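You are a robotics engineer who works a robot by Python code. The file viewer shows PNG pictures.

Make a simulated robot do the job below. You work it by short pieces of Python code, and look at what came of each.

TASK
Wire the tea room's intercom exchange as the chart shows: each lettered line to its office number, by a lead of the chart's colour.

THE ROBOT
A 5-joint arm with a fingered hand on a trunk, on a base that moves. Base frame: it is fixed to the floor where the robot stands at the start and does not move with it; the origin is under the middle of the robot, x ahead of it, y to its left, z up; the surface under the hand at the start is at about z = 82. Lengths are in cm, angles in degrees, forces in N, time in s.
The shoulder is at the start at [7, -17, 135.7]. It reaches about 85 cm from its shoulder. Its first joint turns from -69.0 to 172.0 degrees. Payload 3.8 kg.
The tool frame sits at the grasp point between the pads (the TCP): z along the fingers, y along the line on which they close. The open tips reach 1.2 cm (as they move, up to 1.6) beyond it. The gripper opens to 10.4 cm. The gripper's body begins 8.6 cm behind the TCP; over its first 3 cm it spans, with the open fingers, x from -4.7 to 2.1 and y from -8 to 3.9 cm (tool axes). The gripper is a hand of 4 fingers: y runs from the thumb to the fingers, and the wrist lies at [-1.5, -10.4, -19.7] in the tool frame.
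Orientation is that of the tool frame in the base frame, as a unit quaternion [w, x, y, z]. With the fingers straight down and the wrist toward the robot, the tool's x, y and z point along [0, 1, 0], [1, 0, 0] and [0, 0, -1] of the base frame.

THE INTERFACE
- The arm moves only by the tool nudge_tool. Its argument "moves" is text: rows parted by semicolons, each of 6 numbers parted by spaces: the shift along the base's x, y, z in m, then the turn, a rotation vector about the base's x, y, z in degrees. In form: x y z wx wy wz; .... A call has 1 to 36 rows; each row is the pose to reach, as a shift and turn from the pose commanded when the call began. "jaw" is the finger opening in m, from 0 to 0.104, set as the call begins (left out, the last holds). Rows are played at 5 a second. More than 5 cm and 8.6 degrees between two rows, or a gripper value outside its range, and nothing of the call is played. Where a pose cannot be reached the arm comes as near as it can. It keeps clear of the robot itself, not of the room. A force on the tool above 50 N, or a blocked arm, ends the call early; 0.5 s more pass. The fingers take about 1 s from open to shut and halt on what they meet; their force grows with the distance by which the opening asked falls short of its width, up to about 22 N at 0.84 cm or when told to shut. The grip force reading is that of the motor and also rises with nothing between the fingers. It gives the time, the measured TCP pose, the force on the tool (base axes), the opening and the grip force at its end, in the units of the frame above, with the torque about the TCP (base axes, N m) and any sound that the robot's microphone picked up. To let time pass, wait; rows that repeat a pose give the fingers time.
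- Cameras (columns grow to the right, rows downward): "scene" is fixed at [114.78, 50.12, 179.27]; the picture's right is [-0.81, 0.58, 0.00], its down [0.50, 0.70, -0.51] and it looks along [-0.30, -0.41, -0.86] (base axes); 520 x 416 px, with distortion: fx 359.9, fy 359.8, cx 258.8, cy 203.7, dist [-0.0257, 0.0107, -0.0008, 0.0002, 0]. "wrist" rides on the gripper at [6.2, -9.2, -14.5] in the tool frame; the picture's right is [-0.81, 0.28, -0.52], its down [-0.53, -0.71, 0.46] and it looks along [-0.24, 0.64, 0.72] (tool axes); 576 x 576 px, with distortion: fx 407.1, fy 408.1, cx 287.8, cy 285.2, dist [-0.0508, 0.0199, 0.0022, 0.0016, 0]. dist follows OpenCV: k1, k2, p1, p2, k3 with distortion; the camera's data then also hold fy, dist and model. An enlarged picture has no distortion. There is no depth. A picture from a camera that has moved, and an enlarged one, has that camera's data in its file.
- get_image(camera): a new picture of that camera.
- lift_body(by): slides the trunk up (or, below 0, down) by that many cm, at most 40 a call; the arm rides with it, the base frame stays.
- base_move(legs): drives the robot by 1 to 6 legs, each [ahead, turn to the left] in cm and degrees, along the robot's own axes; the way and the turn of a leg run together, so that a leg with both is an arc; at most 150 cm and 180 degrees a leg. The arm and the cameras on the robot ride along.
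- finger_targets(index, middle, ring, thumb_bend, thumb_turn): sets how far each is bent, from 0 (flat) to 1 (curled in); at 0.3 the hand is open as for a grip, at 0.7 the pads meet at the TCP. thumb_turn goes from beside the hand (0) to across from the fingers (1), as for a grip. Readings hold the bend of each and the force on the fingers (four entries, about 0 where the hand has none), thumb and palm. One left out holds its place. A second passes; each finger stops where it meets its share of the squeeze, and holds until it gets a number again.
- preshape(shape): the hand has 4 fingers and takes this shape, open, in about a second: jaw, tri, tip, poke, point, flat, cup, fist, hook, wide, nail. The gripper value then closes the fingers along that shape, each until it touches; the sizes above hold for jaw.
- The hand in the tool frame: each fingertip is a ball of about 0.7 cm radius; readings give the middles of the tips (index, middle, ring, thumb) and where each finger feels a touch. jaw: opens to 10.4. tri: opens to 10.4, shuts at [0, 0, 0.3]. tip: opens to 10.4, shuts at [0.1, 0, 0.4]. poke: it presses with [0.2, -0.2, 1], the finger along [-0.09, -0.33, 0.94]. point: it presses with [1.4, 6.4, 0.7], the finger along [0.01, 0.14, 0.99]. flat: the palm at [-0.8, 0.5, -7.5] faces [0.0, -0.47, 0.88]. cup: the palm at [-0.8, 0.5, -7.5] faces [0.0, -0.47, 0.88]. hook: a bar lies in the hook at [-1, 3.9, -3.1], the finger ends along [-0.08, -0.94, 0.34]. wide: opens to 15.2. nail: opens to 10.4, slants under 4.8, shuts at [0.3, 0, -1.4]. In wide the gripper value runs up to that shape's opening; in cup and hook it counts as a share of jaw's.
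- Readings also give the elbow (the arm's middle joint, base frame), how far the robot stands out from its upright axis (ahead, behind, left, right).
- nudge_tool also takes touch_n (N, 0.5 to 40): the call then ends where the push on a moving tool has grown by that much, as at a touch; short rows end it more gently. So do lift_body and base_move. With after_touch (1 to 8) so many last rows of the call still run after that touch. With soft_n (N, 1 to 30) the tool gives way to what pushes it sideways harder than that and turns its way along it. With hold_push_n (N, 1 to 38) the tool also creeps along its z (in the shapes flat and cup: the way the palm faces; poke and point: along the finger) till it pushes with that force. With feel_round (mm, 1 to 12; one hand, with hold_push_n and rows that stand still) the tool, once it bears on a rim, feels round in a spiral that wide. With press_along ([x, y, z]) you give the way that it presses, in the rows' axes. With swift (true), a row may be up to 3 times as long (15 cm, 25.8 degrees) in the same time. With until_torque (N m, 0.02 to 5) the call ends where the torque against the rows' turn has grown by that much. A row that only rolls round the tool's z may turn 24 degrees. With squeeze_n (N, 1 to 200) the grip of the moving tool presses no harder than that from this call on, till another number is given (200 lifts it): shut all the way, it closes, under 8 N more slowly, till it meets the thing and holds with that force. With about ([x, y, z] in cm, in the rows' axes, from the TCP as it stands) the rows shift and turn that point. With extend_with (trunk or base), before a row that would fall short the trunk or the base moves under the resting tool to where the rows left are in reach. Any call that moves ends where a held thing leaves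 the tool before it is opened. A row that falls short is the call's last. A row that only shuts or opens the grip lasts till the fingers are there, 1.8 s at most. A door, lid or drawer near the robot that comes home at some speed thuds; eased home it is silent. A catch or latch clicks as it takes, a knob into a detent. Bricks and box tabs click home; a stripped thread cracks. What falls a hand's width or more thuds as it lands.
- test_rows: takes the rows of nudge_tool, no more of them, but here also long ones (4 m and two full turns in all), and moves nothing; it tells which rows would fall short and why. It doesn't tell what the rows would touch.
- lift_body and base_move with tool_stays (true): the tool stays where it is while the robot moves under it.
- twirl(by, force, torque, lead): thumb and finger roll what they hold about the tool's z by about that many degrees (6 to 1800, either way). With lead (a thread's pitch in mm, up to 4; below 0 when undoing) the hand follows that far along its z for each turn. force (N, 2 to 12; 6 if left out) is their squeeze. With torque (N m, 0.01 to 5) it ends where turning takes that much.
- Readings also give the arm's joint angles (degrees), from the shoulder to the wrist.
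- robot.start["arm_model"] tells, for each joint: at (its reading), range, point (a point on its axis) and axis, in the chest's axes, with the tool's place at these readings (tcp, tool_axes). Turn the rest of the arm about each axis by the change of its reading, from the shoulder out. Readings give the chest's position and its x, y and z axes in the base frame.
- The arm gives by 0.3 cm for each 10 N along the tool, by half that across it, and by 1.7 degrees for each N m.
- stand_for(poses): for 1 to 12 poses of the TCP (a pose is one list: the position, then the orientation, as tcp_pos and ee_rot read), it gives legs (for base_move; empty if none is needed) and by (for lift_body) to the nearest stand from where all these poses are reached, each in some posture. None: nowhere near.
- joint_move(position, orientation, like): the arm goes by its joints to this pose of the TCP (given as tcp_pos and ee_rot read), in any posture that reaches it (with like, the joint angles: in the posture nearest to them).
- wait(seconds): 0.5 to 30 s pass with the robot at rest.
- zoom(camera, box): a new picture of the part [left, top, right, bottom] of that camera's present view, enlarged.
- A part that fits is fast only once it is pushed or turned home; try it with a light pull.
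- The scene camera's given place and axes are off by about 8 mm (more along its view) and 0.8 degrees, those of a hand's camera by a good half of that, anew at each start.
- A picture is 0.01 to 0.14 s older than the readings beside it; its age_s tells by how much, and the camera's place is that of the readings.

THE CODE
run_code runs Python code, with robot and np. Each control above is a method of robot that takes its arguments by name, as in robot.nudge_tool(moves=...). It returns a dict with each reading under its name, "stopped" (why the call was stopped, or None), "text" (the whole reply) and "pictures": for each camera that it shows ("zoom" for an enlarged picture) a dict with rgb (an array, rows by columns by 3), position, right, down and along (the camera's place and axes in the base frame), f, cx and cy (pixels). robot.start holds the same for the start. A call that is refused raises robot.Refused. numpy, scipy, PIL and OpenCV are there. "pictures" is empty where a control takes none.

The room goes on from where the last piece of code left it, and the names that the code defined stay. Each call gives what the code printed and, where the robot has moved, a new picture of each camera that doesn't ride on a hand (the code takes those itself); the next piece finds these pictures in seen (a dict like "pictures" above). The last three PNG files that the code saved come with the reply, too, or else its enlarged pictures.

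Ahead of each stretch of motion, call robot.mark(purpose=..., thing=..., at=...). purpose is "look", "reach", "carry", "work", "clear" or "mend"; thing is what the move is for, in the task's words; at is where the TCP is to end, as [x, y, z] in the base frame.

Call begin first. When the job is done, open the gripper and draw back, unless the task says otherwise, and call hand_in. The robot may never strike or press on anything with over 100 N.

Request:
begin()

```text
The code runs in /workdir/runs/start0.
time: 0.0
tcp_pos: [40.72, -26.34, 102.89]
ee_rot: [0.0, 0.706, 0.708, 0.0]
contact_force: [0.0, 0.3, 0.0]
moment: [0.02, 0.0, -0.01]
gripper_width: 10.36
grip_force: 0.0
shape: jaw
bend: [0.3, 0.3, 0.3, 0.3, 0.97]
finger forces: [0.0, 0.0, 0.0, 0.0, 0.1, 0.0]
fingertips: [[0.67, 5.79, 0.26], [-1.09, 5.93, 0.46], [-2.75, 5.82, 0.0], [-0.06, -5.9, 0.19]]
joint angles: [-53.0, 134.5, 0.0, 137.2, 0.0, -47.2, 134.5]
elbow: [27.81, -41.34, 147.63]
trunk travel left (down, up): [-80.9, 13.1]
robot x, y, heading: [-0.36, 0.37, -0.3]
stands out: [48.2, 27.2, 30.9, 49.1]
chest position: [0.01, 0.03, 135.65]
chest axes: [[1.0, 0.0, 0.0], [0.0, 1.0, 0.0002], [0.0, -0.0002, 1.0]]
at 0 s; pictures: scene
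```

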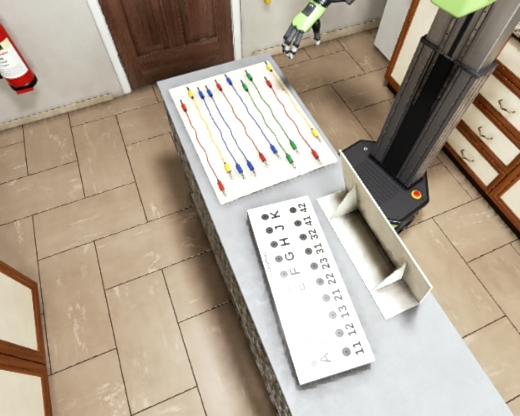

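```python
from PIL import Image
print(robot.start.keys())
print(robot.start['arm_model'])
def save(p,name):
    Image.fromarray(np.asarray(p['rgb']).astype(np.uint8)).save(name)
def info(p):
    return {k:v for k,v in p.items() if k!='rgb'}
r=robot.get_image(camera='wrist'); w0=r['pictures']['wrist']; save(w0,'w0.png'); print(info(w0))
r=robot.zoom(camera='scene',box=[160,50,350,210]); z1=r['pictures']['zoom']; save(z1,'z1.png'); print(info(z1), z1['rgb'].shape)
r=robot.zoom(camera='scene',box=[230,140,450,400]); z2=r['pictures']['zoom']; save(z2,'z2.png'); print(info(z2), z2['rgb'].shape)
print(info(robot.start['pictures']['scene']))
```

```text
dict_keys(['stopped', 'text', 'time', 'tcp_pos', 'ee_rot', 'contact_force', 'moment', 'gripper_width', 'grip_force', 'shape', 'bend', 'finger forces', 'fingertips', 'joint angles', 'elbow', 'trunk travel left (down, up)', 'robot x, y, heading', 'stands out', 'chest position', 'chest axes', 'pictures', 'arm_model'])
{'at': [-53.0, 134.48, 0.0, 137.16, 0.0, -47.16, 134.48], 'range': [[-66.0, 170.0], [-23.0, 147.0], [0.0, 0.0], [2.0, 144.0], [0.0, 0.0], [-115.0, 115.0], [-172.0, 172.0]], 'point': [[6.99, -10.01, 0.01], [6.99, -16.93, 0.01], [12.69, -24.19, 4.31], [27.78, -41.15, 11.97], [30.2, -37.84, 3.35], [30.18, -27.76, -13.08], [33.49, -27.76, -17.47]], 'axis': [[0.0, -1.0, 0.0002], [-0.6019, 0.0002, 0.7986], [0.0, 0.0, 0.0], [0.5697, 0.7008, 0.4293], [0.0, 0.0, 0.0], [0.5697, 0.7008, 0.4293], [0.6019, -0.0002, -0.7986]], 'slides': [False, False, False, False, False, False, False], 'tcp': [40.63, -26.27, -32.8], 'tool_axes': [[-0.0001, 1.0, -0.0003], [1.0, 0.0001, 0.0001], [0.0001, -0.0003, -1.0]]}
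{'position': array([ 31.59, -20.24, 117.38]), 'right': array([ 0.2761, -0.8098,  0.5177]), 'down': array([-0.7131, -0.5337, -0.4545]), 'along': array([ 0.6444, -0.2437, -0.7248]), 'f': 407.1, 'cx': 287.8, 'cy': 285.2, 'fy': 408.1, 'dist': array([-0.0508,  0.0199,  0.0022,  0.0016,  0.    ]), 'model': 'radial', 'age_s': 0.026}
{'position': array([114.78,  50.12, 179.27]), 'right': array([-0.8117,  0.5841,  0.    ]), 'down': array([ 0.5024,  0.6982, -0.5099]), 'along': array([-0.2979, -0.4139, -0.8602]), 'f': 933.8, 'cx': 269.9, 'cy': 400.7, 'age_s': 0.082} (417, 520, 3)
{'position': array([114.78,  50.12, 179.27]), 'right': array([-0.8117,  0.5841,  0.    ]), 'down': array([ 0.5024,  0.6982, -0.5099]), 'along': array([-0.2979, -0.4139, -0.8602]), 'f': 571.0, 'cx': 129.4, 'cy': 101.6, 'age_s': 0.082} (417, 520, 3)
{'position': array([114.78,  50.12, 179.27]), 'right': array([-0.8117,  0.5841,  0.    ]), 'down': array([ 0.5024,  0.6982, -0.5099]), 'along': array([-0.2979, -0.4139, -0.8602]), 'f': 359.9, 'cx': 258.8, 'cy': 203.7, 'fy': 359.8, 'dist': array([-0.0257,  0.0107, -0.0008,  0.0002,  0.    ]), 'model': 'radial', 'age_s': 0.082}
at 0 s; pictures: w0.png, z1.png, z2.png
```

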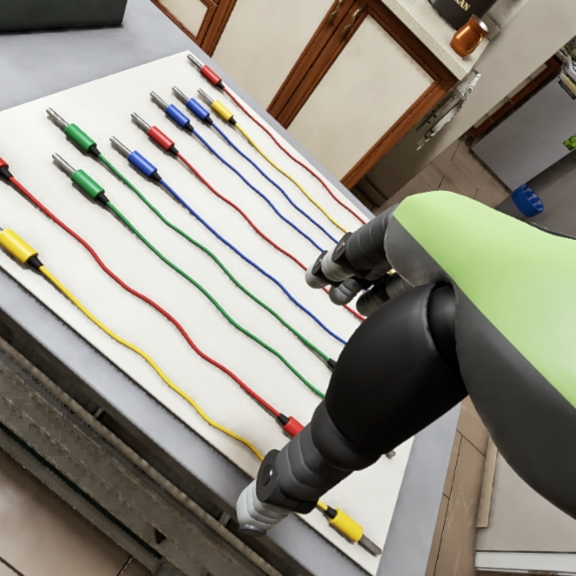

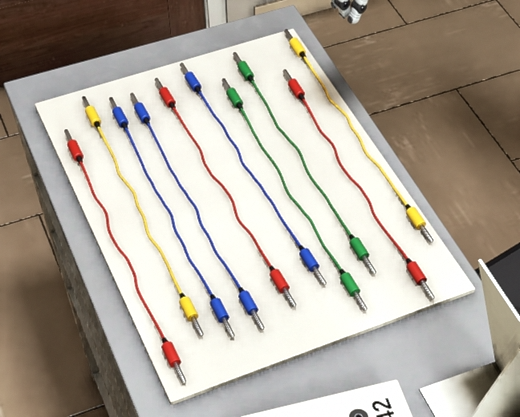

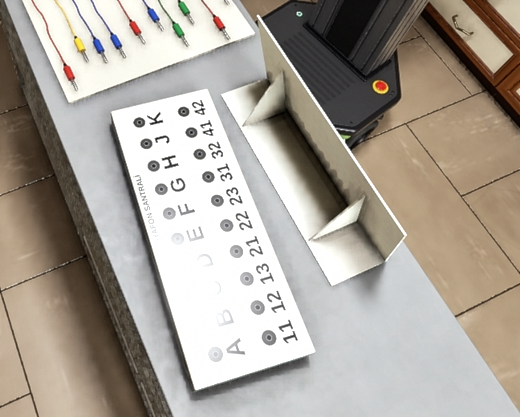

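```python
import cv2
from scipy.spatial.transform import Rotation as Rot
def ray(p,u,v):
    fx=p['f']; fy=p.get('fy',fx)
    if 'dist' in p:
        K=np.array([[fx,0,p['cx']],[0,fy,p['cy']],[0,0,1.]])
        x,y=cv2.undistortPoints(np.array([[[u,v]]],float),K,np.array(p['dist'],float))[0,0]
    else:
        x,y=(u-p['cx'])/fx,(v-p['cy'])/fy
    d=x*np.array(p['right'])+y*np.array(p['down'])+np.array(p['along'])
    return np.array(p['position'],float),d/np.linalg.norm(d)
def hit(p,u,v,z):
    o,d=ray(p,u,v); return o+d*(z-o[2])/d[2]
def proj(p,X):
    X=np.atleast_2d(np.array(X,float))-np.array(p['position'])
    c=np.stack([X@np.array(p['right']),X@np.array(p['down']),X@np.array(p['along'])],1)
    fx=p['f']; fy=p.get('fy',fx)
    K=np.array([[fx,0,p['cx']],[0,fy,p['cy']],[0,0,1.]])
    D=np.array(p.get('dist',np.zeros(5)),float)
    return cv2.projectPoints(c,np.zeros(3),np.zeros(3),K,D)[0][:,0]
def tri(obs):
    A=np.zeros((3,3));b=np.zeros(3)
    for p,u,v in obs:
        o,d=ray(p,u,v); M=np.eye(3)-np.outer(d,d); A+=M;b+=M@o
    X=np.linalg.solve(A,b)
    res=[np.linalg.norm(np.cross(X-ray(p,u,v)[0],ray(p,u,v)[1])) for p,u,v in obs]
    return X,res
np.set_printoptions(precision=2,suppress=True,linewidth=150)
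for n,uv in dict(c1=(36,103),c2=(294,29),c3=(475,290),c4=(171,403)).items(): print('mat',n,hit(z1,*uv,82.3))
for n,uv in dict(c1=(111,112),c2=(207,89),c3=(315,351),c4=(195,389),K=(139,122),A=(215,354),s42=(184,111),s11=(269,338)).items(): print('panel',n,hit(z2,*uv,85))
for n,uv in dict(c1=(221,94),c2=(331,285),c3=(384,261)).items(): print('stand',n,hit(z2,*uv,82.3))
print(tri([(z1,418,272),(w0,-2,165)]))
print(tri([(z1,416,216),(w0,18,247)]))
print(tri([(z1,297,46),(w0,346,526)]))
print(tri([(z1,172,354),(w0,211,76)]))
print(tri([(z1,280,281),(w0,161,138)]))
print(tri([(z1,171,403),(w0,187,50)]))
r=robot.zoom(camera='scene',box=[235,185,335,285]); z3=r['pictures']['zoom']; save(z3,'z3.png')
r=robot.zoom(camera='scene',box=[270,280,390,390]); z4=r['pictures']['zoom']; save(z4,'z4.png')
r=robot.zoom(camera='wrist',box=[30,90,190,250]); z5=r['pictures']['zoom']; save(z5,'z5.png')
```

```text
mat c1 [ 79.37 -58.69  82.3 ]
mat c2 [ 38.23 -49.73  82.3 ]
mat c3 [49.82  5.45 82.3 ]
mat c4 [91.06 -3.24 82.3 ]
panel c1 [86.31  4.58 85.  ]
panel c2 [68.22 11.26 85.  ]
panel c3 [84.98 57.16 85.  ]
panel c4 [103.11  50.51  85.  ]
panel K [83.27  9.43 85.  ]
panel A [97.63 48.58 85.  ]
panel s42 [74.92 12.51 85.  ]
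panel s11 [89.41 51.7  85.  ]
stand c1 [65.38 12.68 82.3 ]
stand c2 [74.71 51.69 82.3 ]
stand c3 [64.52 54.13 82.3 ]
(array([54.69, -1.39, 82.86]), [np.float64(0.7006077710601034), np.float64(0.700607771060117)])
(array([48.74, -8.26, 83.39]), [np.float64(0.27206258887467516), np.float64(0.2720625888746756)])
(array([ 41.09, -45.19,  83.42]), [np.float64(0.06467413939310804), np.float64(0.06467413939311802)])
(array([87.47, -8.92, 83.15]), [np.float64(0.2873053781579856), np.float64(0.2873053781579946)])
(array([ 70.04, -10.22,  83.25]), [np.float64(0.2791662348612443), np.float64(0.27916623486125747)])
(array([91.08, -3.54, 82.1 ]), [np.float64(0.1854691185051328), np.float64(0.18546911850513134)])
at 0 s; pictures: z3.png, z4.png, z5.png
```

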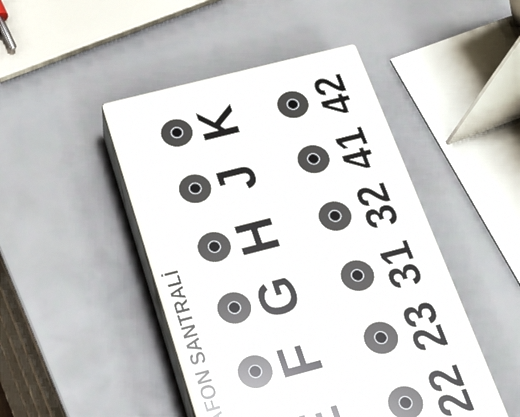

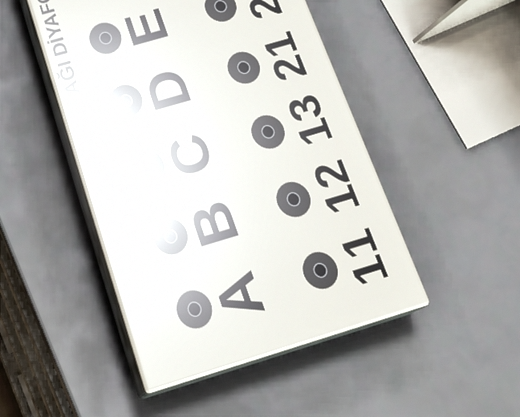

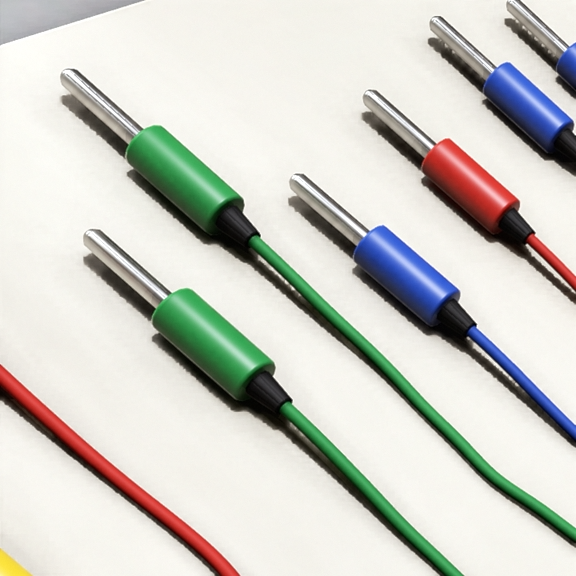

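```python
import time
from scipy.optimize import least_squares
AM=robot.start['arm_model']
JI=[0,1,3,5,6]
Q0=np.array(AM['at'])[JI]; RNG=np.array(AM['range'])[JI]
PT=np.array(AM['point'])[JI]; AX=np.array(AM['axis'])[JI]; AX=AX/np.linalg.norm(AX,axis=1)[:,None]
T0=np.array(AM['tcp']); R0=np.array(AM['tool_axes']).T
U,_,Vt=np.linalg.svd(R0); R0=U@Vt
def rotm(a,t):
    K=np.array([[0,-a[2],a[1]],[a[2],0,-a[0]],[-a[1],a[0],0]])
    return np.eye(3)+np.sin(t)*K+(1-np.cos(t))*K@K
def fk(q,full=False):
    R=np.eye(3);t=np.zeros(3);pts=[]
    for i in range(5):
        pts.append(R@PT[i]+t)
        Ri=rotm(AX[i],np.radians(q[i]-Q0[i]))
        t=t+R@(PT[i]-Ri@PT[i]); R=R@Ri
    if full: return R@T0+t,R@R0,np.array(pts)
    return R@T0+t,R@R0
for q in [Q0,[0,0,0,0,0],[0,90,0,0,0],[0,90,90,0,0],[0,0,90,0,0]]:
    p,R,pts=fk(q,True); print(q,p);print(R);print(pts)
# stand geometry
print('top L',[hit(z2,259,16,z) for z in (92,96,100,104)])
print('top R',[hit(z2,406,238,z) for z in (92,96,100,104)])
r=robot.zoom(camera='scene',box=[310,140,440,325]); z6=r['pictures']['zoom']; save(z6,'z6.png')
r=robot.zoom(camera='scene',box=[320,90,470,250]); z7=r['pictures']['zoom']; save(z7,'z7.png')
r=robot.zoom(camera='scene',box=[260,0,350,70]); z8=r['pictures']['zoom']; save(z8,'z8.png')
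```

```text
[-53.   134.48 137.16 -47.16 134.48] [ 40.63 -26.27 -32.8 ]
[[-0.  1.  0.]
 [ 1.  0. -0.]
 [-0.  0. -1.]]
[[  6.99 -10.01   0.01]
 [  6.99 -16.93   0.01]
 [ 27.78 -41.15  11.97]
 [ 30.18 -27.76 -13.08]
 [ 33.49 -27.76 -17.47]]
[0, 0, 0, 0, 0] [  3.48 -15.46 -84.34]
[[ 0.   0.8 -0.6]
 [ 1.  -0.  -0. ]
 [-0.  -0.6 -0.8]]
[[  6.99 -10.01   0.01]
 [  6.99 -16.93   0.01]
 [  9.96 -16.95 -33.95]
 [  7.01 -16.95 -62.3 ]
 [  7.01 -16.95 -67.8 ]]
[0, 90, 0, 0, 0] [   3.47 -101.28   -1.46]
[[ 0.   0.8 -0.6]
 [-0.  -0.6 -0.8]
 [-1.   0.   0. ]]
[[  6.99 -10.01   0.01]
 [  6.99 -16.93   0.01]
 [  9.96 -50.89   0.03]
 [  7.   -79.24   0.03]
 [  7.   -84.74   0.03]]
[0, 90, 90, 0, 0] [ 60.35 -57.37  -1.46]
[[ 0.   0.6  0.8]
 [-0.   0.8 -0.6]
 [-1.  -0.   0. ]]
[[  6.99 -10.01   0.01]
 [  6.99 -16.93   0.01]
 [  9.96 -50.89   0.03]
 [ 38.31 -53.85   0.03]
 [ 43.81 -53.85   0.03]]
[0, 0, 90, 0, 0] [ 60.35 -15.46 -40.42]
[[ 0.   0.6  0.8]
 [ 1.   0.  -0. ]
 [-0.   0.8 -0.6]]
[[  6.99 -10.01   0.01]
 [  6.99 -16.93   0.01]
 [  9.96 -16.95 -33.95]
 [ 38.31 -16.95 -36.9 ]
 [ 43.81 -16.95 -36.9 ]]
top L [array([52.71,  7.14, 92.  ]), array([55.55,  9.11, 96.  ]), array([ 58.4 ,  11.08, 100.  ]), array([ 61.24,  13.05, 104.  ])]
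top R [array([64.03, 53.3 , 92.  ]), array([66.35, 53.16, 96.  ]), array([ 68.68,  53.01, 100.  ]), array([ 71.01,  52.87, 104.  ])]
at 0 s; pictures: z6.png, z7.png, z8.png
```

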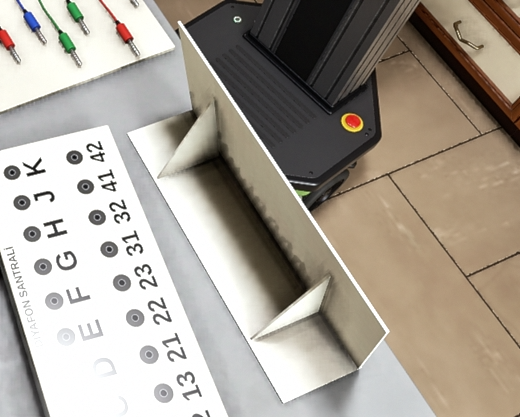

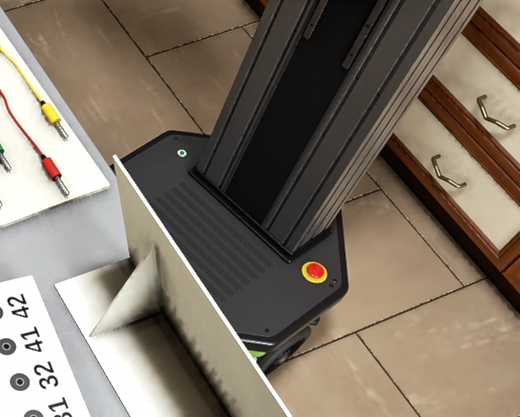

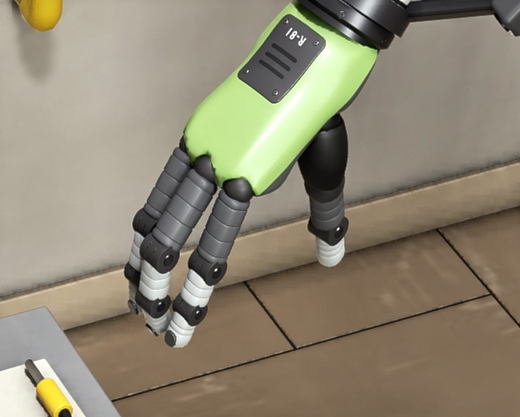

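```python
s0=robot.start['pictures']['scene']
Image.fromarray(s0['rgb']).resize((1560,1248),Image.LANCZOS).save('s0big.png')
for n,uv in dict(a=(160,80),b=(266,54),c=(508,416),d=(290,416)).items(): print('counter',n,hit(s0,*uv,82))
for n,uv in dict(cab1=(383,85),cab2=(445,152),cab3=(519,222),door1=(132,90),door2=(238,62),wall=(0,135),wall2=(372,30),fr=(376,48),farcab=(45,310),farcab2=(50,415),cb=(275,416)).items(): print('floor',n,hit(s0,*uv,0))
for uv in [(100,372),(0,270),(235,530)]: print(hit(w0,*uv,82))
```

```text
counter a [ 79.6  -65.86  82.  ]
counter b [ 36.07 -54.1   82.  ]
counter c [67.48 84.76 82.  ]
counter d [108.96  54.55  82.  ]
floor cab1 [-78.61 -64.69   0.  ]
floor cab2 [-65.93   2.11   0.  ]
floor cab3 [-60.08  60.03   0.  ]
floor door1 [  71.16 -166.1     0.  ]
floor door2 [  -7.47 -146.77    0.  ]
floor wall [ 160.81 -178.84    0.  ]
floor wall2 [-119.   -116.14    0.  ]
floor fr [-104.91  -97.69    0.  ]
floor farcab [174.87 -48.29   0.  ]
floor farcab2 [188.59  -2.45  -0.  ]
floor cb [109.31  54.49   0.  ]
[ 43.62 -19.56  82.  ]
[47.03 -8.33 82.  ]
[ 37.36 -35.49  82.  ]
at 0 s; pictures: s0big.png
```

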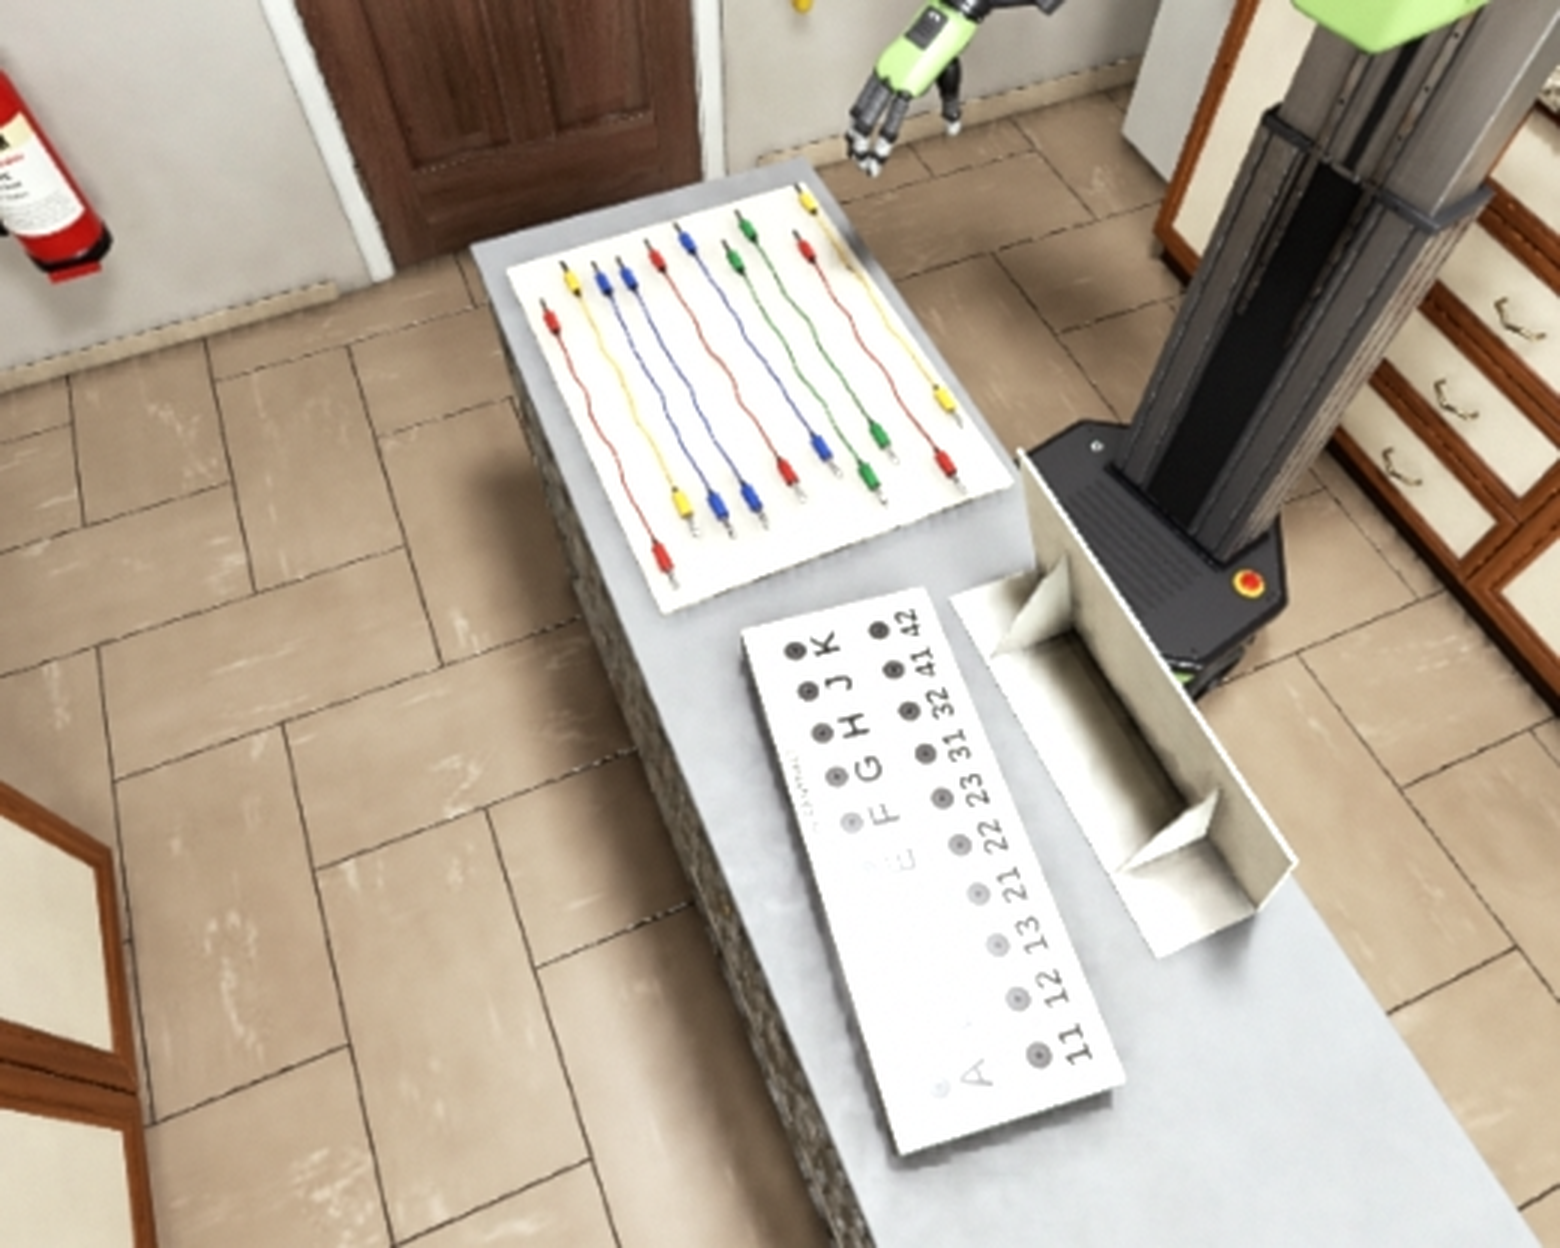

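```python
TH=np.radians(-12.8)
Uv=np.array([np.cos(TH),np.sin(TH),0]); Vv=np.array([-np.sin(TH),np.cos(TH),0]); Zv=np.array([0,0,1.])
C=np.stack([Uv,Vv,Zv],1)
def toC(X): return np.array(X,float)@C
def fromC(X): return np.array(X,float)@C.T
chart=np.array([[55.2,15,82.5],[64.5,54,82.5],[71.6,52.8,105],[62,13.5,105]])
print(toC(chart))
def rz(a): return rotm(np.array([0,0,1.]),np.radians(a))
for a in (30,40,50,60,77):
  for fw in (0,-10):
    R=rz(a); p=dict(w0)
    for k in ('position','right','down','along'): p[k]=R@np.array(w0[k])
    p['position']=p['position']+R@np.array([fw,0,0])
    print(a,fw,p['position'],proj(p,chart).round().tolist())
```

```text
[[ 50.51  26.86  82.5 ]
 [ 50.93  66.95  82.5 ]
 [ 58.12  67.35 105.  ]
 [ 57.47  26.9  105.  ]]
30 0 [ 37.48  -1.73 117.38] [[123.0, 243.0], [36.0, -23.0], [133.0, -240.0], [300.0, 59.0]]
30 -10 [ 28.82  -6.73 117.38] [[170.0, 186.0], [84.0, -38.0], [180.0, -226.0], [330.0, 19.0]]
40 0 [ 37.21   4.8  117.38] [[191.0, 320.0], [143.0, 48.0], [265.0, -114.0], [406.0, 181.0]]
40 -10 [ 29.55  -1.63 117.38] [[229.0, 252.0], [176.0, 26.0], [291.0, -119.0], [416.0, 116.0]]
50 0 [ 35.81  11.19 117.38] [[248.0, 408.0], [229.0, 118.0], [371.0, -10.0], [505.0, 321.0]]
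50 -10 [ 29.38   3.53 117.38] [[279.0, 325.0], [252.0, 90.0], [382.0, -28.0], [496.0, 224.0]]
60 0 [ 33.32  17.24 117.38] [[296.0, 511.0], [302.0, 191.0], [464.0, 91.0], [609.0, 496.0]]
60 -10 [ 28.32   8.58 117.38] [[321.0, 410.0], [318.0, 156.0], [463.0, 61.0], [577.0, 352.0]]
77 0 [ 26.83  26.23 117.38] [[357.0, 758.0], [408.0, 335.0], [616.0, 287.0], [1127.0, 1360.0]]
77 -10 [ 24.58  16.48 117.38] [[375.0, 596.0], [413.0, 283.0], [595.0, 227.0], [764.0, 694.0]]
at 0 s; pictures: none, as the robot has not moved
```

```python
LOG=[]
def show(r,keys=('stopped','time','tcp_pos','ee_rot','contact_force','moment','gripper_width','grip_force','joint angles','robot x, y, heading','chest position')):
    global last
    last=r; LOG.append({k:v for k,v in r.items() if k!='pictures'})
    print(' | '.join(f"{k}: {r.get(k)}" for k in keys))
robot.mark(purpose='look',thing='chart',at=[47.6,9.3,102.9])
r=robot.base_move(legs=[[0,44]]); show(r); print(r['text'])
r=robot.get_image(camera='wrist'); w1=r['pictures']['wrist']; save(w1,'w1.png'); print(info(w1))
```

```text
stopped: None | time: 2.6 | tcp_pos: [47.58, 9.45, 102.75] | ee_rot: [0.0, 0.389, 0.921, 0.0] | contact_force: [0.4, -0.4, 0.4] | moment: [0.0, -0.01, 0.03] | gripper_width: 10.36 | grip_force: 0.1 | joint angles: [-53.0, 134.4, 0.0, 137.2, 0.0, -47.2, 134.4] | robot x, y, heading: [-0.19, 0.07, 44.3] | chest position: [-0.01, -0.09, 135.7]
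time: 2.6
tcp_pos: [47.58, 9.45, 102.75]
ee_rot: [0.0, 0.389, 0.921, 0.0]
contact_force: [0.4, -0.4, 0.4]
moment: [0.0, -0.01, 0.03]
gripper_width: 10.36
grip_force: 0.1
shape: jaw
bend: [0.3, 0.3, 0.3, 0.3, 0.97]
finger forces: [0.1, 0.0, 0.0, 0.1, 0.0, 0.1]
fingertips: [[0.67, 5.79, 0.26], [-1.09, 5.93, 0.46], [-2.75, 5.82, 0.0], [-0.06, -5.9, 0.19]]
joint angles: [-53.0, 134.4, 0.0, 137.2, 0.0, -47.2, 134.4]
elbow: [48.57, -10.44, 147.65]
trunk travel left (down, up): [-80.9, 13.1]
robot x, y, heading: [-0.19, 0.07, 44.3]
stands out: [48.1, 27.2, 30.9, 49.2]
chest position: [-0.01, -0.09, 135.7]
chest axes: [[0.7165, 0.6976, 0.0004], [-0.6976, 0.7165, 0.0007], [0.0002, -0.0008, 1.0]]
{'position': array([ 36.51,   7.52, 117.19]), 'right': array([ 0.76, -0.39,  0.52]), 'down': array([-0.14, -0.88, -0.45]), 'along': array([ 0.63,  0.28, -0.73]), 'f': 407.1, 'cx': 287.8, 'cy': 285.2, 'fy': 408.1, 'dist': array([-0.05,  0.02,  0.  ,  0.  ,  0.  ]), 'model': 'radial', 'age_s': 0.035}
at 3 s; pictures: scene, w1.png
```

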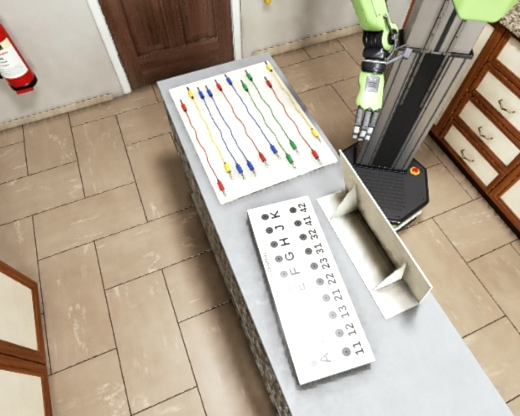

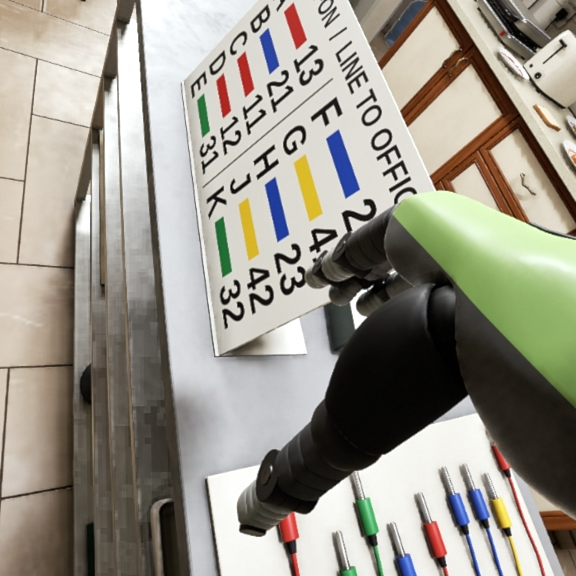

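```python
r=robot.zoom(camera='wrist',box=[150,0,450,370]); z=r['pictures']['zoom']
Image.fromarray(z['rgb']).rotate(75,expand=True,resample=Image.BICUBIC).resize((1000,1000)).save('chart.png')
r=robot.zoom(camera='wrist',box=[170,0,370,200]); z=r['pictures']['zoom']
Image.fromarray(z['rgb']).rotate(75,expand=True,resample=Image.BICUBIC).save('chart2.png')
r=robot.zoom(camera='scene',box=[325,0,445,150]); z=r['pictures']['zoom']; zh=z; save(z,'hand.png')
print(tri([(w1,217,357),(z6,186,113)]))
print(tri([(w1,306,353),(z6,128,132)]))
print(tri([(w1,181,84),(z6,359,370)]))
```

```text
(array([55.65, 14.89, 81.14]), [np.float64(0.21451652641800983), np.float64(0.21451652641800062)])
(array([65.26, 12.61, 82.28]), [np.float64(0.08543910071512609), np.float64(0.08543910071512377)])
(array([64.37, 54.21, 81.39]), [np.float64(0.3666497753338707), np.float64(0.36664977533386306)])
at 3 s; pictures: chart.png, chart2.png, hand.png
```

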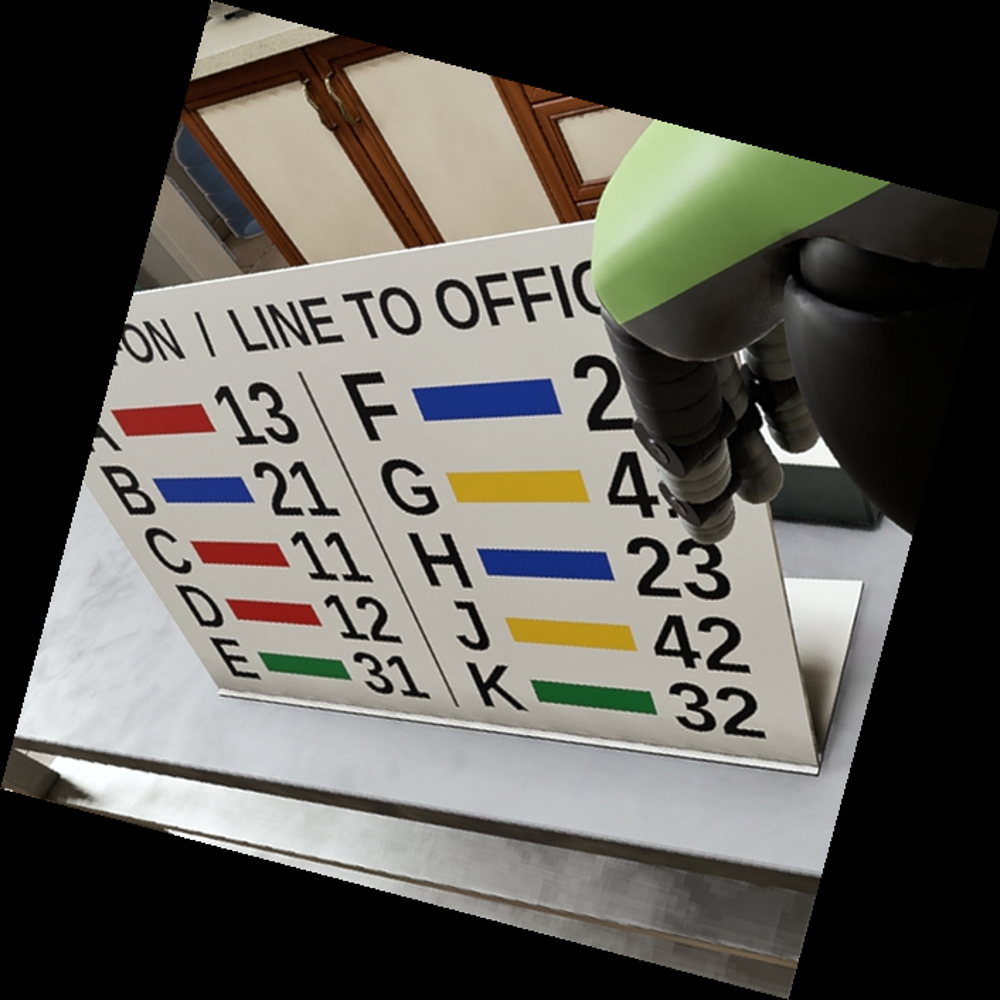

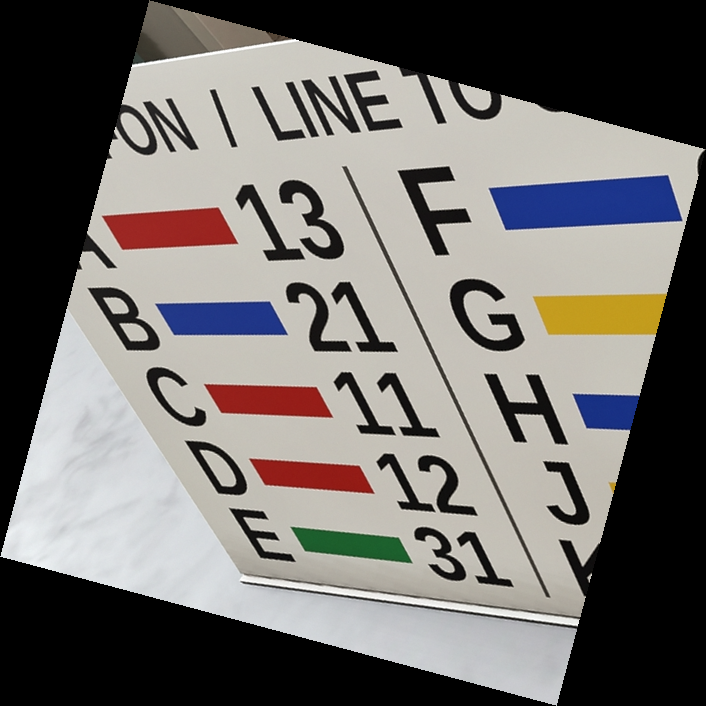

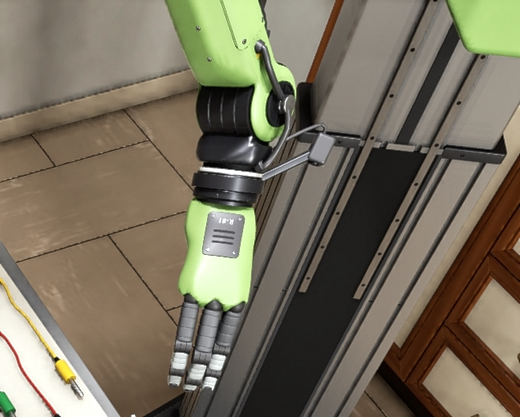

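```python
SH=np.array([6.99,-16.93,0.0])
p0_,R0_,pts0=fk([0,0,0,0,0],True)
WT=R0_.T@(pts0[3]-p0_)   # wrist pitch point in tool frame
RT=R0_.T@np.array([0,0,-1.])  # roll axis in tool frame
print(WT,RT)
def ab(q4):
    c,s=np.cos(q4),np.sin(q4)
    return 2.96-2.96*c+28.35*s, 33.95+2.96*s+28.35*c
q4g=np.radians(np.linspace(12,144,400)); ag,bg=ab(q4g); dg=np.hypot(ag,bg)
def ikw(Wr,R,br):
    # Wr: (...,3) wrist rel shoulder (robot axes); R tool orientation in robot axes; br=+1 elbow low, -1 elbow high
    d=np.linalg.norm(Wr,axis=-1)
    q4=np.interp(-d,-dg,q4g); a,b=ab(q4)
    s2=-Wr[...,1]/b
    ok=(d<dg[0])&(d>dg[-1])&(np.abs(s2)<=1)
    s2=np.clip(s2,-1,1); q2=np.arcsin(s2)
    if br<0: q2=np.pi-q2
    c2=np.cos(q2)
    q1=np.arctan2(Wr[...,2],Wr[...,0])+np.arctan2(b*c2,a)
    q1=(q1+np.pi)%(2*np.pi)-np.pi
    f=np.stack([np.cos(q1),0*q1,np.sin(q1)],-1)
    w=np.stack([np.sin(q1)*c2,-s2,-np.cos(q1)*c2],-1)
    n=np.cross(f,w)
    r=R@RT
    res=np.degrees(np.arcsin(np.clip(n@r,-1,1)))
    t=np.arctan2(f@r,w@r); q6=(t-q4+np.pi)%(2*np.pi)-np.pi
    # roll: at q7=0 tool x = +y of arm frame = n
    tx=R[:,0]; rr=f*np.sin(t)[...,None]+w*np.cos(t)[...,None]
    q7=np.arctan2(np.cross(n,tx)@r*1.0,n@tx)
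    q=np.degrees(np.stack([q1,q2,q4,q6,q7],-1))
    ok&=np.all((q>=RNG[:,0])&(q<=RNG[:,1]),-1)
    return q,res,ok
p,R=fk(Q0); print(ikw(p+R@WT-SH,R,-1))
p,R=fk([20,40,80,30,-50]); print(ikw(p+R@WT-SH,R,1))
def Rpick(phi,beta,sx,rho=0):
    # pin direction azimuth phi (deg), tool z tilted by beta toward the pin; sx=+1 pin toward tool +x
    d=np.array([np.cos(np.radians(phi)),np.sin(np.radians(phi)),0]); b=np.radians(beta)
    z=d*np.sin(b)-Zv*np.cos(b); x=sx*(d*np.cos(b)+Zv*np.sin(b)); y=np.cross(z,x)
    return rotm(d,np.radians(rho))@np.stack([x,y,z],1)
def Rins(psi,gam,sx):
    # hand leans toward azimuth psi, tool z tilted by gam
    h=np.array([np.cos(np.radians(psi)),np.sin(np.radians(psi)),0]); g=np.radians(gam)
    z=-Zv*np.cos(g)-h*np.sin(g); x=sx*(-Zv*np.sin(g)+h*np.cos(g)); y=np.cross(z,x)
    return np.stack([x,y,z],1)
HS=np.arange(100,148.6,0.5)
def heights(xy,ztcp,R,tol=None):
    out=[]
    P=np.stack([np.full_like(HS,xy[0]),np.full_like(HS,xy[1]),ztcp-HS],1)
    Wr=P+R@WT-SH
    for br in (1,-1):
        q,res,ok=ikw(Wr,R,br)
        for i in range(len(HS)-1):
            if ok[i] and ok[i+1] and res[i]*res[i+1]<=0: out.append((HS[i],br,q[i]))
    return out
def fmap(R,z,xs=range(-40,81,10),ys=range(-90,11,10)):
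    print('      '+''.join(f'{x:8d}' for x in xs))
    for y in ys[::-1]:
        print(f'{y:5d} '+''.join(f"{'/'.join(str(int(h))+('' if b>0 else '^') for h,b,q in heights((x,y),z,R)[:2]) or '.':>8s}" for x in xs))
for nm,R in [('pin back sx-1',Rpick(180,52,-1)),('pin fwd sx-1',Rpick(0,52,-1)),('pin fwd sx+1',Rpick(0,38,1)),('pin back sx+1',Rpick(180,38,1))]:
    print(nm); fmap(R,83.2)
```

```text
[ -1.49 -10.45 -19.72] [0.  0.6 0.8]
(array([-52.97, 134.49, 137.16, -47.13, 134.47]), np.float64(0.024336766729813726), np.True_)
(array([ 20.04,  40.02,  79.98,  29.99, -50.  ]), np.float64(0.02518936997725662), np.True_)
pin back sx-1
           -40     -30     -20     -10       0      10      20      30      40      50      60      70      80
   10        .       .       .       .       .       .       .       .       .       .       .       .       .
    0        .       .       .       .       .       .       .       .       .       .       .       .       .
  -10        .       .       .       .       .       .       .       .       .       .       .       .       .
  -20        .       .       .       .       .       .       .       .       .       .       .       .       .
  -30        .       .       .       .       .       .       .       .       .       .       .       .       .
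  -40        .       .       .     129       .       .       .       .       .       .       .       .       .
  -50        .       .     137     139     138       .       .       .       .       .       .       .       .
  -60        .     140     143     144     142     137     127       .       .       .       .       .       .
  -70        .       .       .       .     140     135     124       .       .       .       .       .       .
  -80        .       .       .       .       .     124       .       .       .       .       .       .       .
  -90        .       .       .       .       .       .       .       .       .       .       .       .       .
pin fwd sx-1
           -40     -30     -20     -10       0      10      20      30      40      50      60      70      80
   10        .       .       .       .       .       .       .       .       .       .       .       .       .
    0        .       .       .       .       .       .       .       .       .       .       .       .       .
  -10        .       .       .       .       .       .       .       .       .       .       .       .       .
  -20        .       .       .       .       .       .       .     119       .       .       .       .       .
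  -30        .       .       .       .       .       .       .     127     120    106^       .       .       .
  -40        .       .       .       .       .       .     132     129     122    110^       .       .       .
  -50        .       .       .       .       .     131     130     127     120    107^       .       .       .
  -60        .       .       .       .     119     123     123     119       .       .       .       .       .
  -70        .       .       .       .       .       .       .       .       .       .       .       .       .
  -80        .       .       .       .       .       .       .       .       .       .       .       .       .
  -90        .       .       .       .       .       .       .       .       .       .       .       .       .
pin fwd sx+1
           -40     -30     -20     -10       0      10      20      30      40      50      60      70      80
   10        .       .       .       .       .       .       .       .       .       .       .       .       .
    0        .       .       .       .       .       .       .       .       .       .       .       .       .
  -10        .       .       .       .       .       .       .       .       .       .       .       .       .
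  -20        .       .       .       .       .       .       .       .       .       .       .       .       .
  -30        .       .       .       .       .       .       .       .       .       .       .       .       .
  -40        .       .       .       .       .       .       .       .     114     107       .       .       .
  -50        .       .       .       .       .       .       .       .     122     122     113       .       .
  -60        .       .       .       .       .       .       .       .     128     131     125       .       .
  -70        .       .       .    125^       .       .       .     142       .       .       .       .       .
  -80        .       .       .       .       .       .     130     121    113^       .       .       .       .
  -90        .       .       .       .       .       .       .       .       .       .       .       .       .
pin back sx+1
           -40     -30     -20     -10       0      10      20      30      40      50      60      70      80
   10        .       .       .       .       .       .       .       .       .       .       .       .       .
    0        .       .       .       .       .       .       .       .       .       .       .       .       .
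  -10        .       .       .       .       .       .       .       .       .       .       .       .       .
  -20        .       .       .       .       .       .    116^       .       .       .       .       .       .
  -30        .       .       .       .       .       .       .       .       .       .       .       .       .
  -40        .       .       .       .       .       .       .       .       .       .       .       .       .
  -50        .       .       .       .       .       .       .       .       .       .       .       .       .
  -60        .       .       .       .       .       .       .       .       .       .       .       .       .
  -70        .       .       .       .       .       .       .       .       .       .       .       .       .
  -80        .       .       .       .       .       .       .       .       .       .       .       .       .
  -90        .       .       .       .       .       .       .       .       .       .       .       .       .
at 3 s; pictures: none, as the robot has not moved
```

```python
def imap(y,gam,sx,z=90):
    xs=range(-30,71,10)
    print(f'y={y} sx={sx} gam={gam}; rows: lean azimuth');print('      '+''.join(f'{x:8d}' for x in xs))
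    for psi in range(-180,180,20):
        R=Rins(psi,gam,sx)
        row=['/'.join(str(int(h))+('' if b>0 else '^') for h,b,q in heights((x,y),z,R)[:2]) or '.' for x in xs]
        if any(c!='.' for c in row): print(f'{psi:5d} '+''.join(f'{c:>8s}' for c in row))
for y in (-44,-54,-66):
    imap(y,38,-1); imap(y,52,1)
```

```text
y=-44 sx=-1 gam=38; rows: lean azimuth
           -30     -20     -10       0      10      20      30      40      50      60      70
 -180        .       .       .       .       .       .       .     125     122       .       .
 -160        .       .       .       .       .       .       .       .137/123^     139     132
 -140        .       .       .       .       .       .       .     136    121^       .    104^
 -120        .       .     145       .       .     147     141     132    120^    105^       .
 -100        .       .       .     142     142     140     135       .    115^       .       .
  -80        .       .       .       .       .     135     131    122^    100^       .       .
  -60        .       .       .       .       .       .    126^    114^       .       .       .
  -40        .       .       .       .       .       .    123^    103^       .       .       .
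  100        .       .       .     136       .       .       .       .       .       .       .
  160        .       .       .       .       .       .     123       .       .       .       .
y=-44 sx=1 gam=52; rows: lean azimuth
           -30     -20     -10       0      10      20      30      40      50      60      70
 -180        .       .       .       .       .     139     135     129    116^       .       .
 -160        .       .       .       .       .       .       .       .    103^       .       .
 -140        .       .       .       .       .       .    126^    116^       .       .       .
 -120        .       .       .       .       .       .       .    109^       .       .       .
    0        .       .     141       .       .       .       .       .       .       .       .
  100        .       .       .       .       .       .       .117/117^     115       .       .
  120        .       .       .       .       .       .       .       .136/114^    111^       .
  140        .       .       .       .       .       .       .     138       .    103^       .
  160        .       .     141     145     146     144     140     133       .       .       .
y=-54 sx=-1 gam=38; rows: lean azimuth
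           -30     -20     -10       0      10      20      30      40      50      60      70
 -180        .       .       .       .       .       .       .131/128^     132     125       .
 -160        .       .    138^       .       .       .       .       .       .    120^       .
 -140        .       .    140^       .       .       .     145     134    122^       .       .
 -120        .       .       .     142     144     142     137     129    117^       .       .
 -100        .       .     130     136     137     136     131       .    106^       .       .
  -80        .       .       .       .     132     130       .    112^       .       .       .
  -60        .       .       .       .       .       .    117^       .       .       .       .
  -40        .       .       .       .       .       .    112^       .       .       .       .
   60        .       .       .       .       .       .     140       .       .       .       .
   80        .       .       .       .       .     148       .       .       .       .       .
  100        .       .     145     148     146       .       .       .       .       .       .
  120     115^       .       .       .     139       .       .       .       .       .       .
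  140        .       .       .       .       .       .     131     122       .       .       .
  160        .       .       .       .       .       .       .     129     119       .       .
y=-54 sx=1 gam=52; rows: lean azimuth
           -30     -20     -10       0      10      20      30      40      50      60      70
 -180        .       .       .       .     135     135     131     124    109^       .       .
 -160        .       .       .       .       .       .       .    115^       .       .       .
 -140        .       .       .       .       .       .    118^       .       .       .       .
  -40        .       .       .       .       .     141       .       .       .       .       .
    0        .     147       .     147     142       .       .       .       .       .       .
   20        .       .       .     138     136       .       .       .       .       .       .
   40        .       .       .       .     131     128       .       .       .       .       .
   60        .       .       .       .       .       .     123       .       .       .       .
   80        .       .       .       .       .       .       .     120     109       .       .
  100        .       .       .       .       .       .       .       .126/121^     124       .
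  120        .       .       .       .       .       .       .       .       .    108^       .
  140        .       .       .       .       .       .     146     137     122    103^       .
  160        .       .       .     141     143     142     138     131       .       .       .
y=-66 sx=-1 gam=38; rows: lean azimuth
           -30     -20     -10       0      10      20      30      40      50      60      70
 -180        .       .       .       .       .       .       .     143       .       .       .
 -160        .       .    128^       .       .       .     143     130       .    111^       .
 -140        .       .       .       .       .     140     135     126    114^       .       .
 -120        .       .       .       .       .     131     126       .       .       .       .
 -100        .       .       .       .       .     119       .       .       .       .       .
   80        .       .       .       .       .       .     130       .       .       .       .
  100        .       .       .       .       .       .     135       .       .       .       .
  120     128^       .       .     144       .       .     137     121       .       .       .
  140        .       .       .       .       .       .     138     131       .       .       .
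  160        .    120^       .       .       .       .     136     136     129       .       .
y=-66 sx=1 gam=52; rows: lean azimuth
           -30     -20     -10       0      10      20      30      40      50      60      70
 -180        .       .       .       .       .     121     116       .       .       .       .
  -20        .       .       .       .     141     128       .       .       .       .       .
    0        .       .       .       .     143     133       .       .       .       .       .
   20        .       .     142     143     141     134     118       .       .       .       .
   40        .       .       .       .     136     134     127       .       .       .       .
   60        .       .       .       .       .       .     129     121       .       .       .
   80        .       .       .       .       .       .       .     126     122       .       .
  100        .       .       .       .       .       .       .       .    117^       .       .
  120        .       .       .    143^       .       .     146     135       .    102^       .
  140        .       .       .       .     140     141     138     129       .       .       .
  160        .       .       .       .     131     132     129     121       .       .       .
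at 3 s; pictures: none, as the robot has not moved
```

```python
robot.mark(purpose='reach',thing='plug of the first lead',at=[47.6,9.4,102.8])
r=robot.preshape(shape='tip'); show(r); print(r['fingertips'],r['bend'])
r=robot.get_image(camera='wrist'); w2=r['pictures']['wrist']; save(w2,'w2.png')
r=robot.zoom(camera='scene',box=[330,60,420,150]); zh2=r['pictures']['zoom']; save(zh2,'hand.png')
r=robot.zoom(camera='wrist',box=[320,440,540,576]); z9=r['pictures']['zoom']; save(z9,'z9.png')
```

```text
stopped: None | time: 3.5 | tcp_pos: [47.59, 9.47, 102.76] | ee_rot: [0.0, 0.389, 0.921, 0.0] | contact_force: [0.7, -0.6, 0.4] | moment: [-0.02, -0.02, -0.01] | gripper_width: 9.77 | grip_force: 0.0 | joint angles: [-53.0, 134.4, 0.0, 137.2, 0.0, -47.2, 134.4] | robot x, y, heading: [-0.19, 0.07, 44.3] | chest position: [0.07, -0.05, 135.56]
[[0.03, 5.8, 0.22], [-0.9, -0.28, -4.34], [-2.53, -0.75, -4.97], [-0.06, -5.9, 0.19]] [0.31, 0.9, 0.92, 0.33, 0.97]
at 4 s; pictures: scene, w2.png, hand.png, z9.png
```

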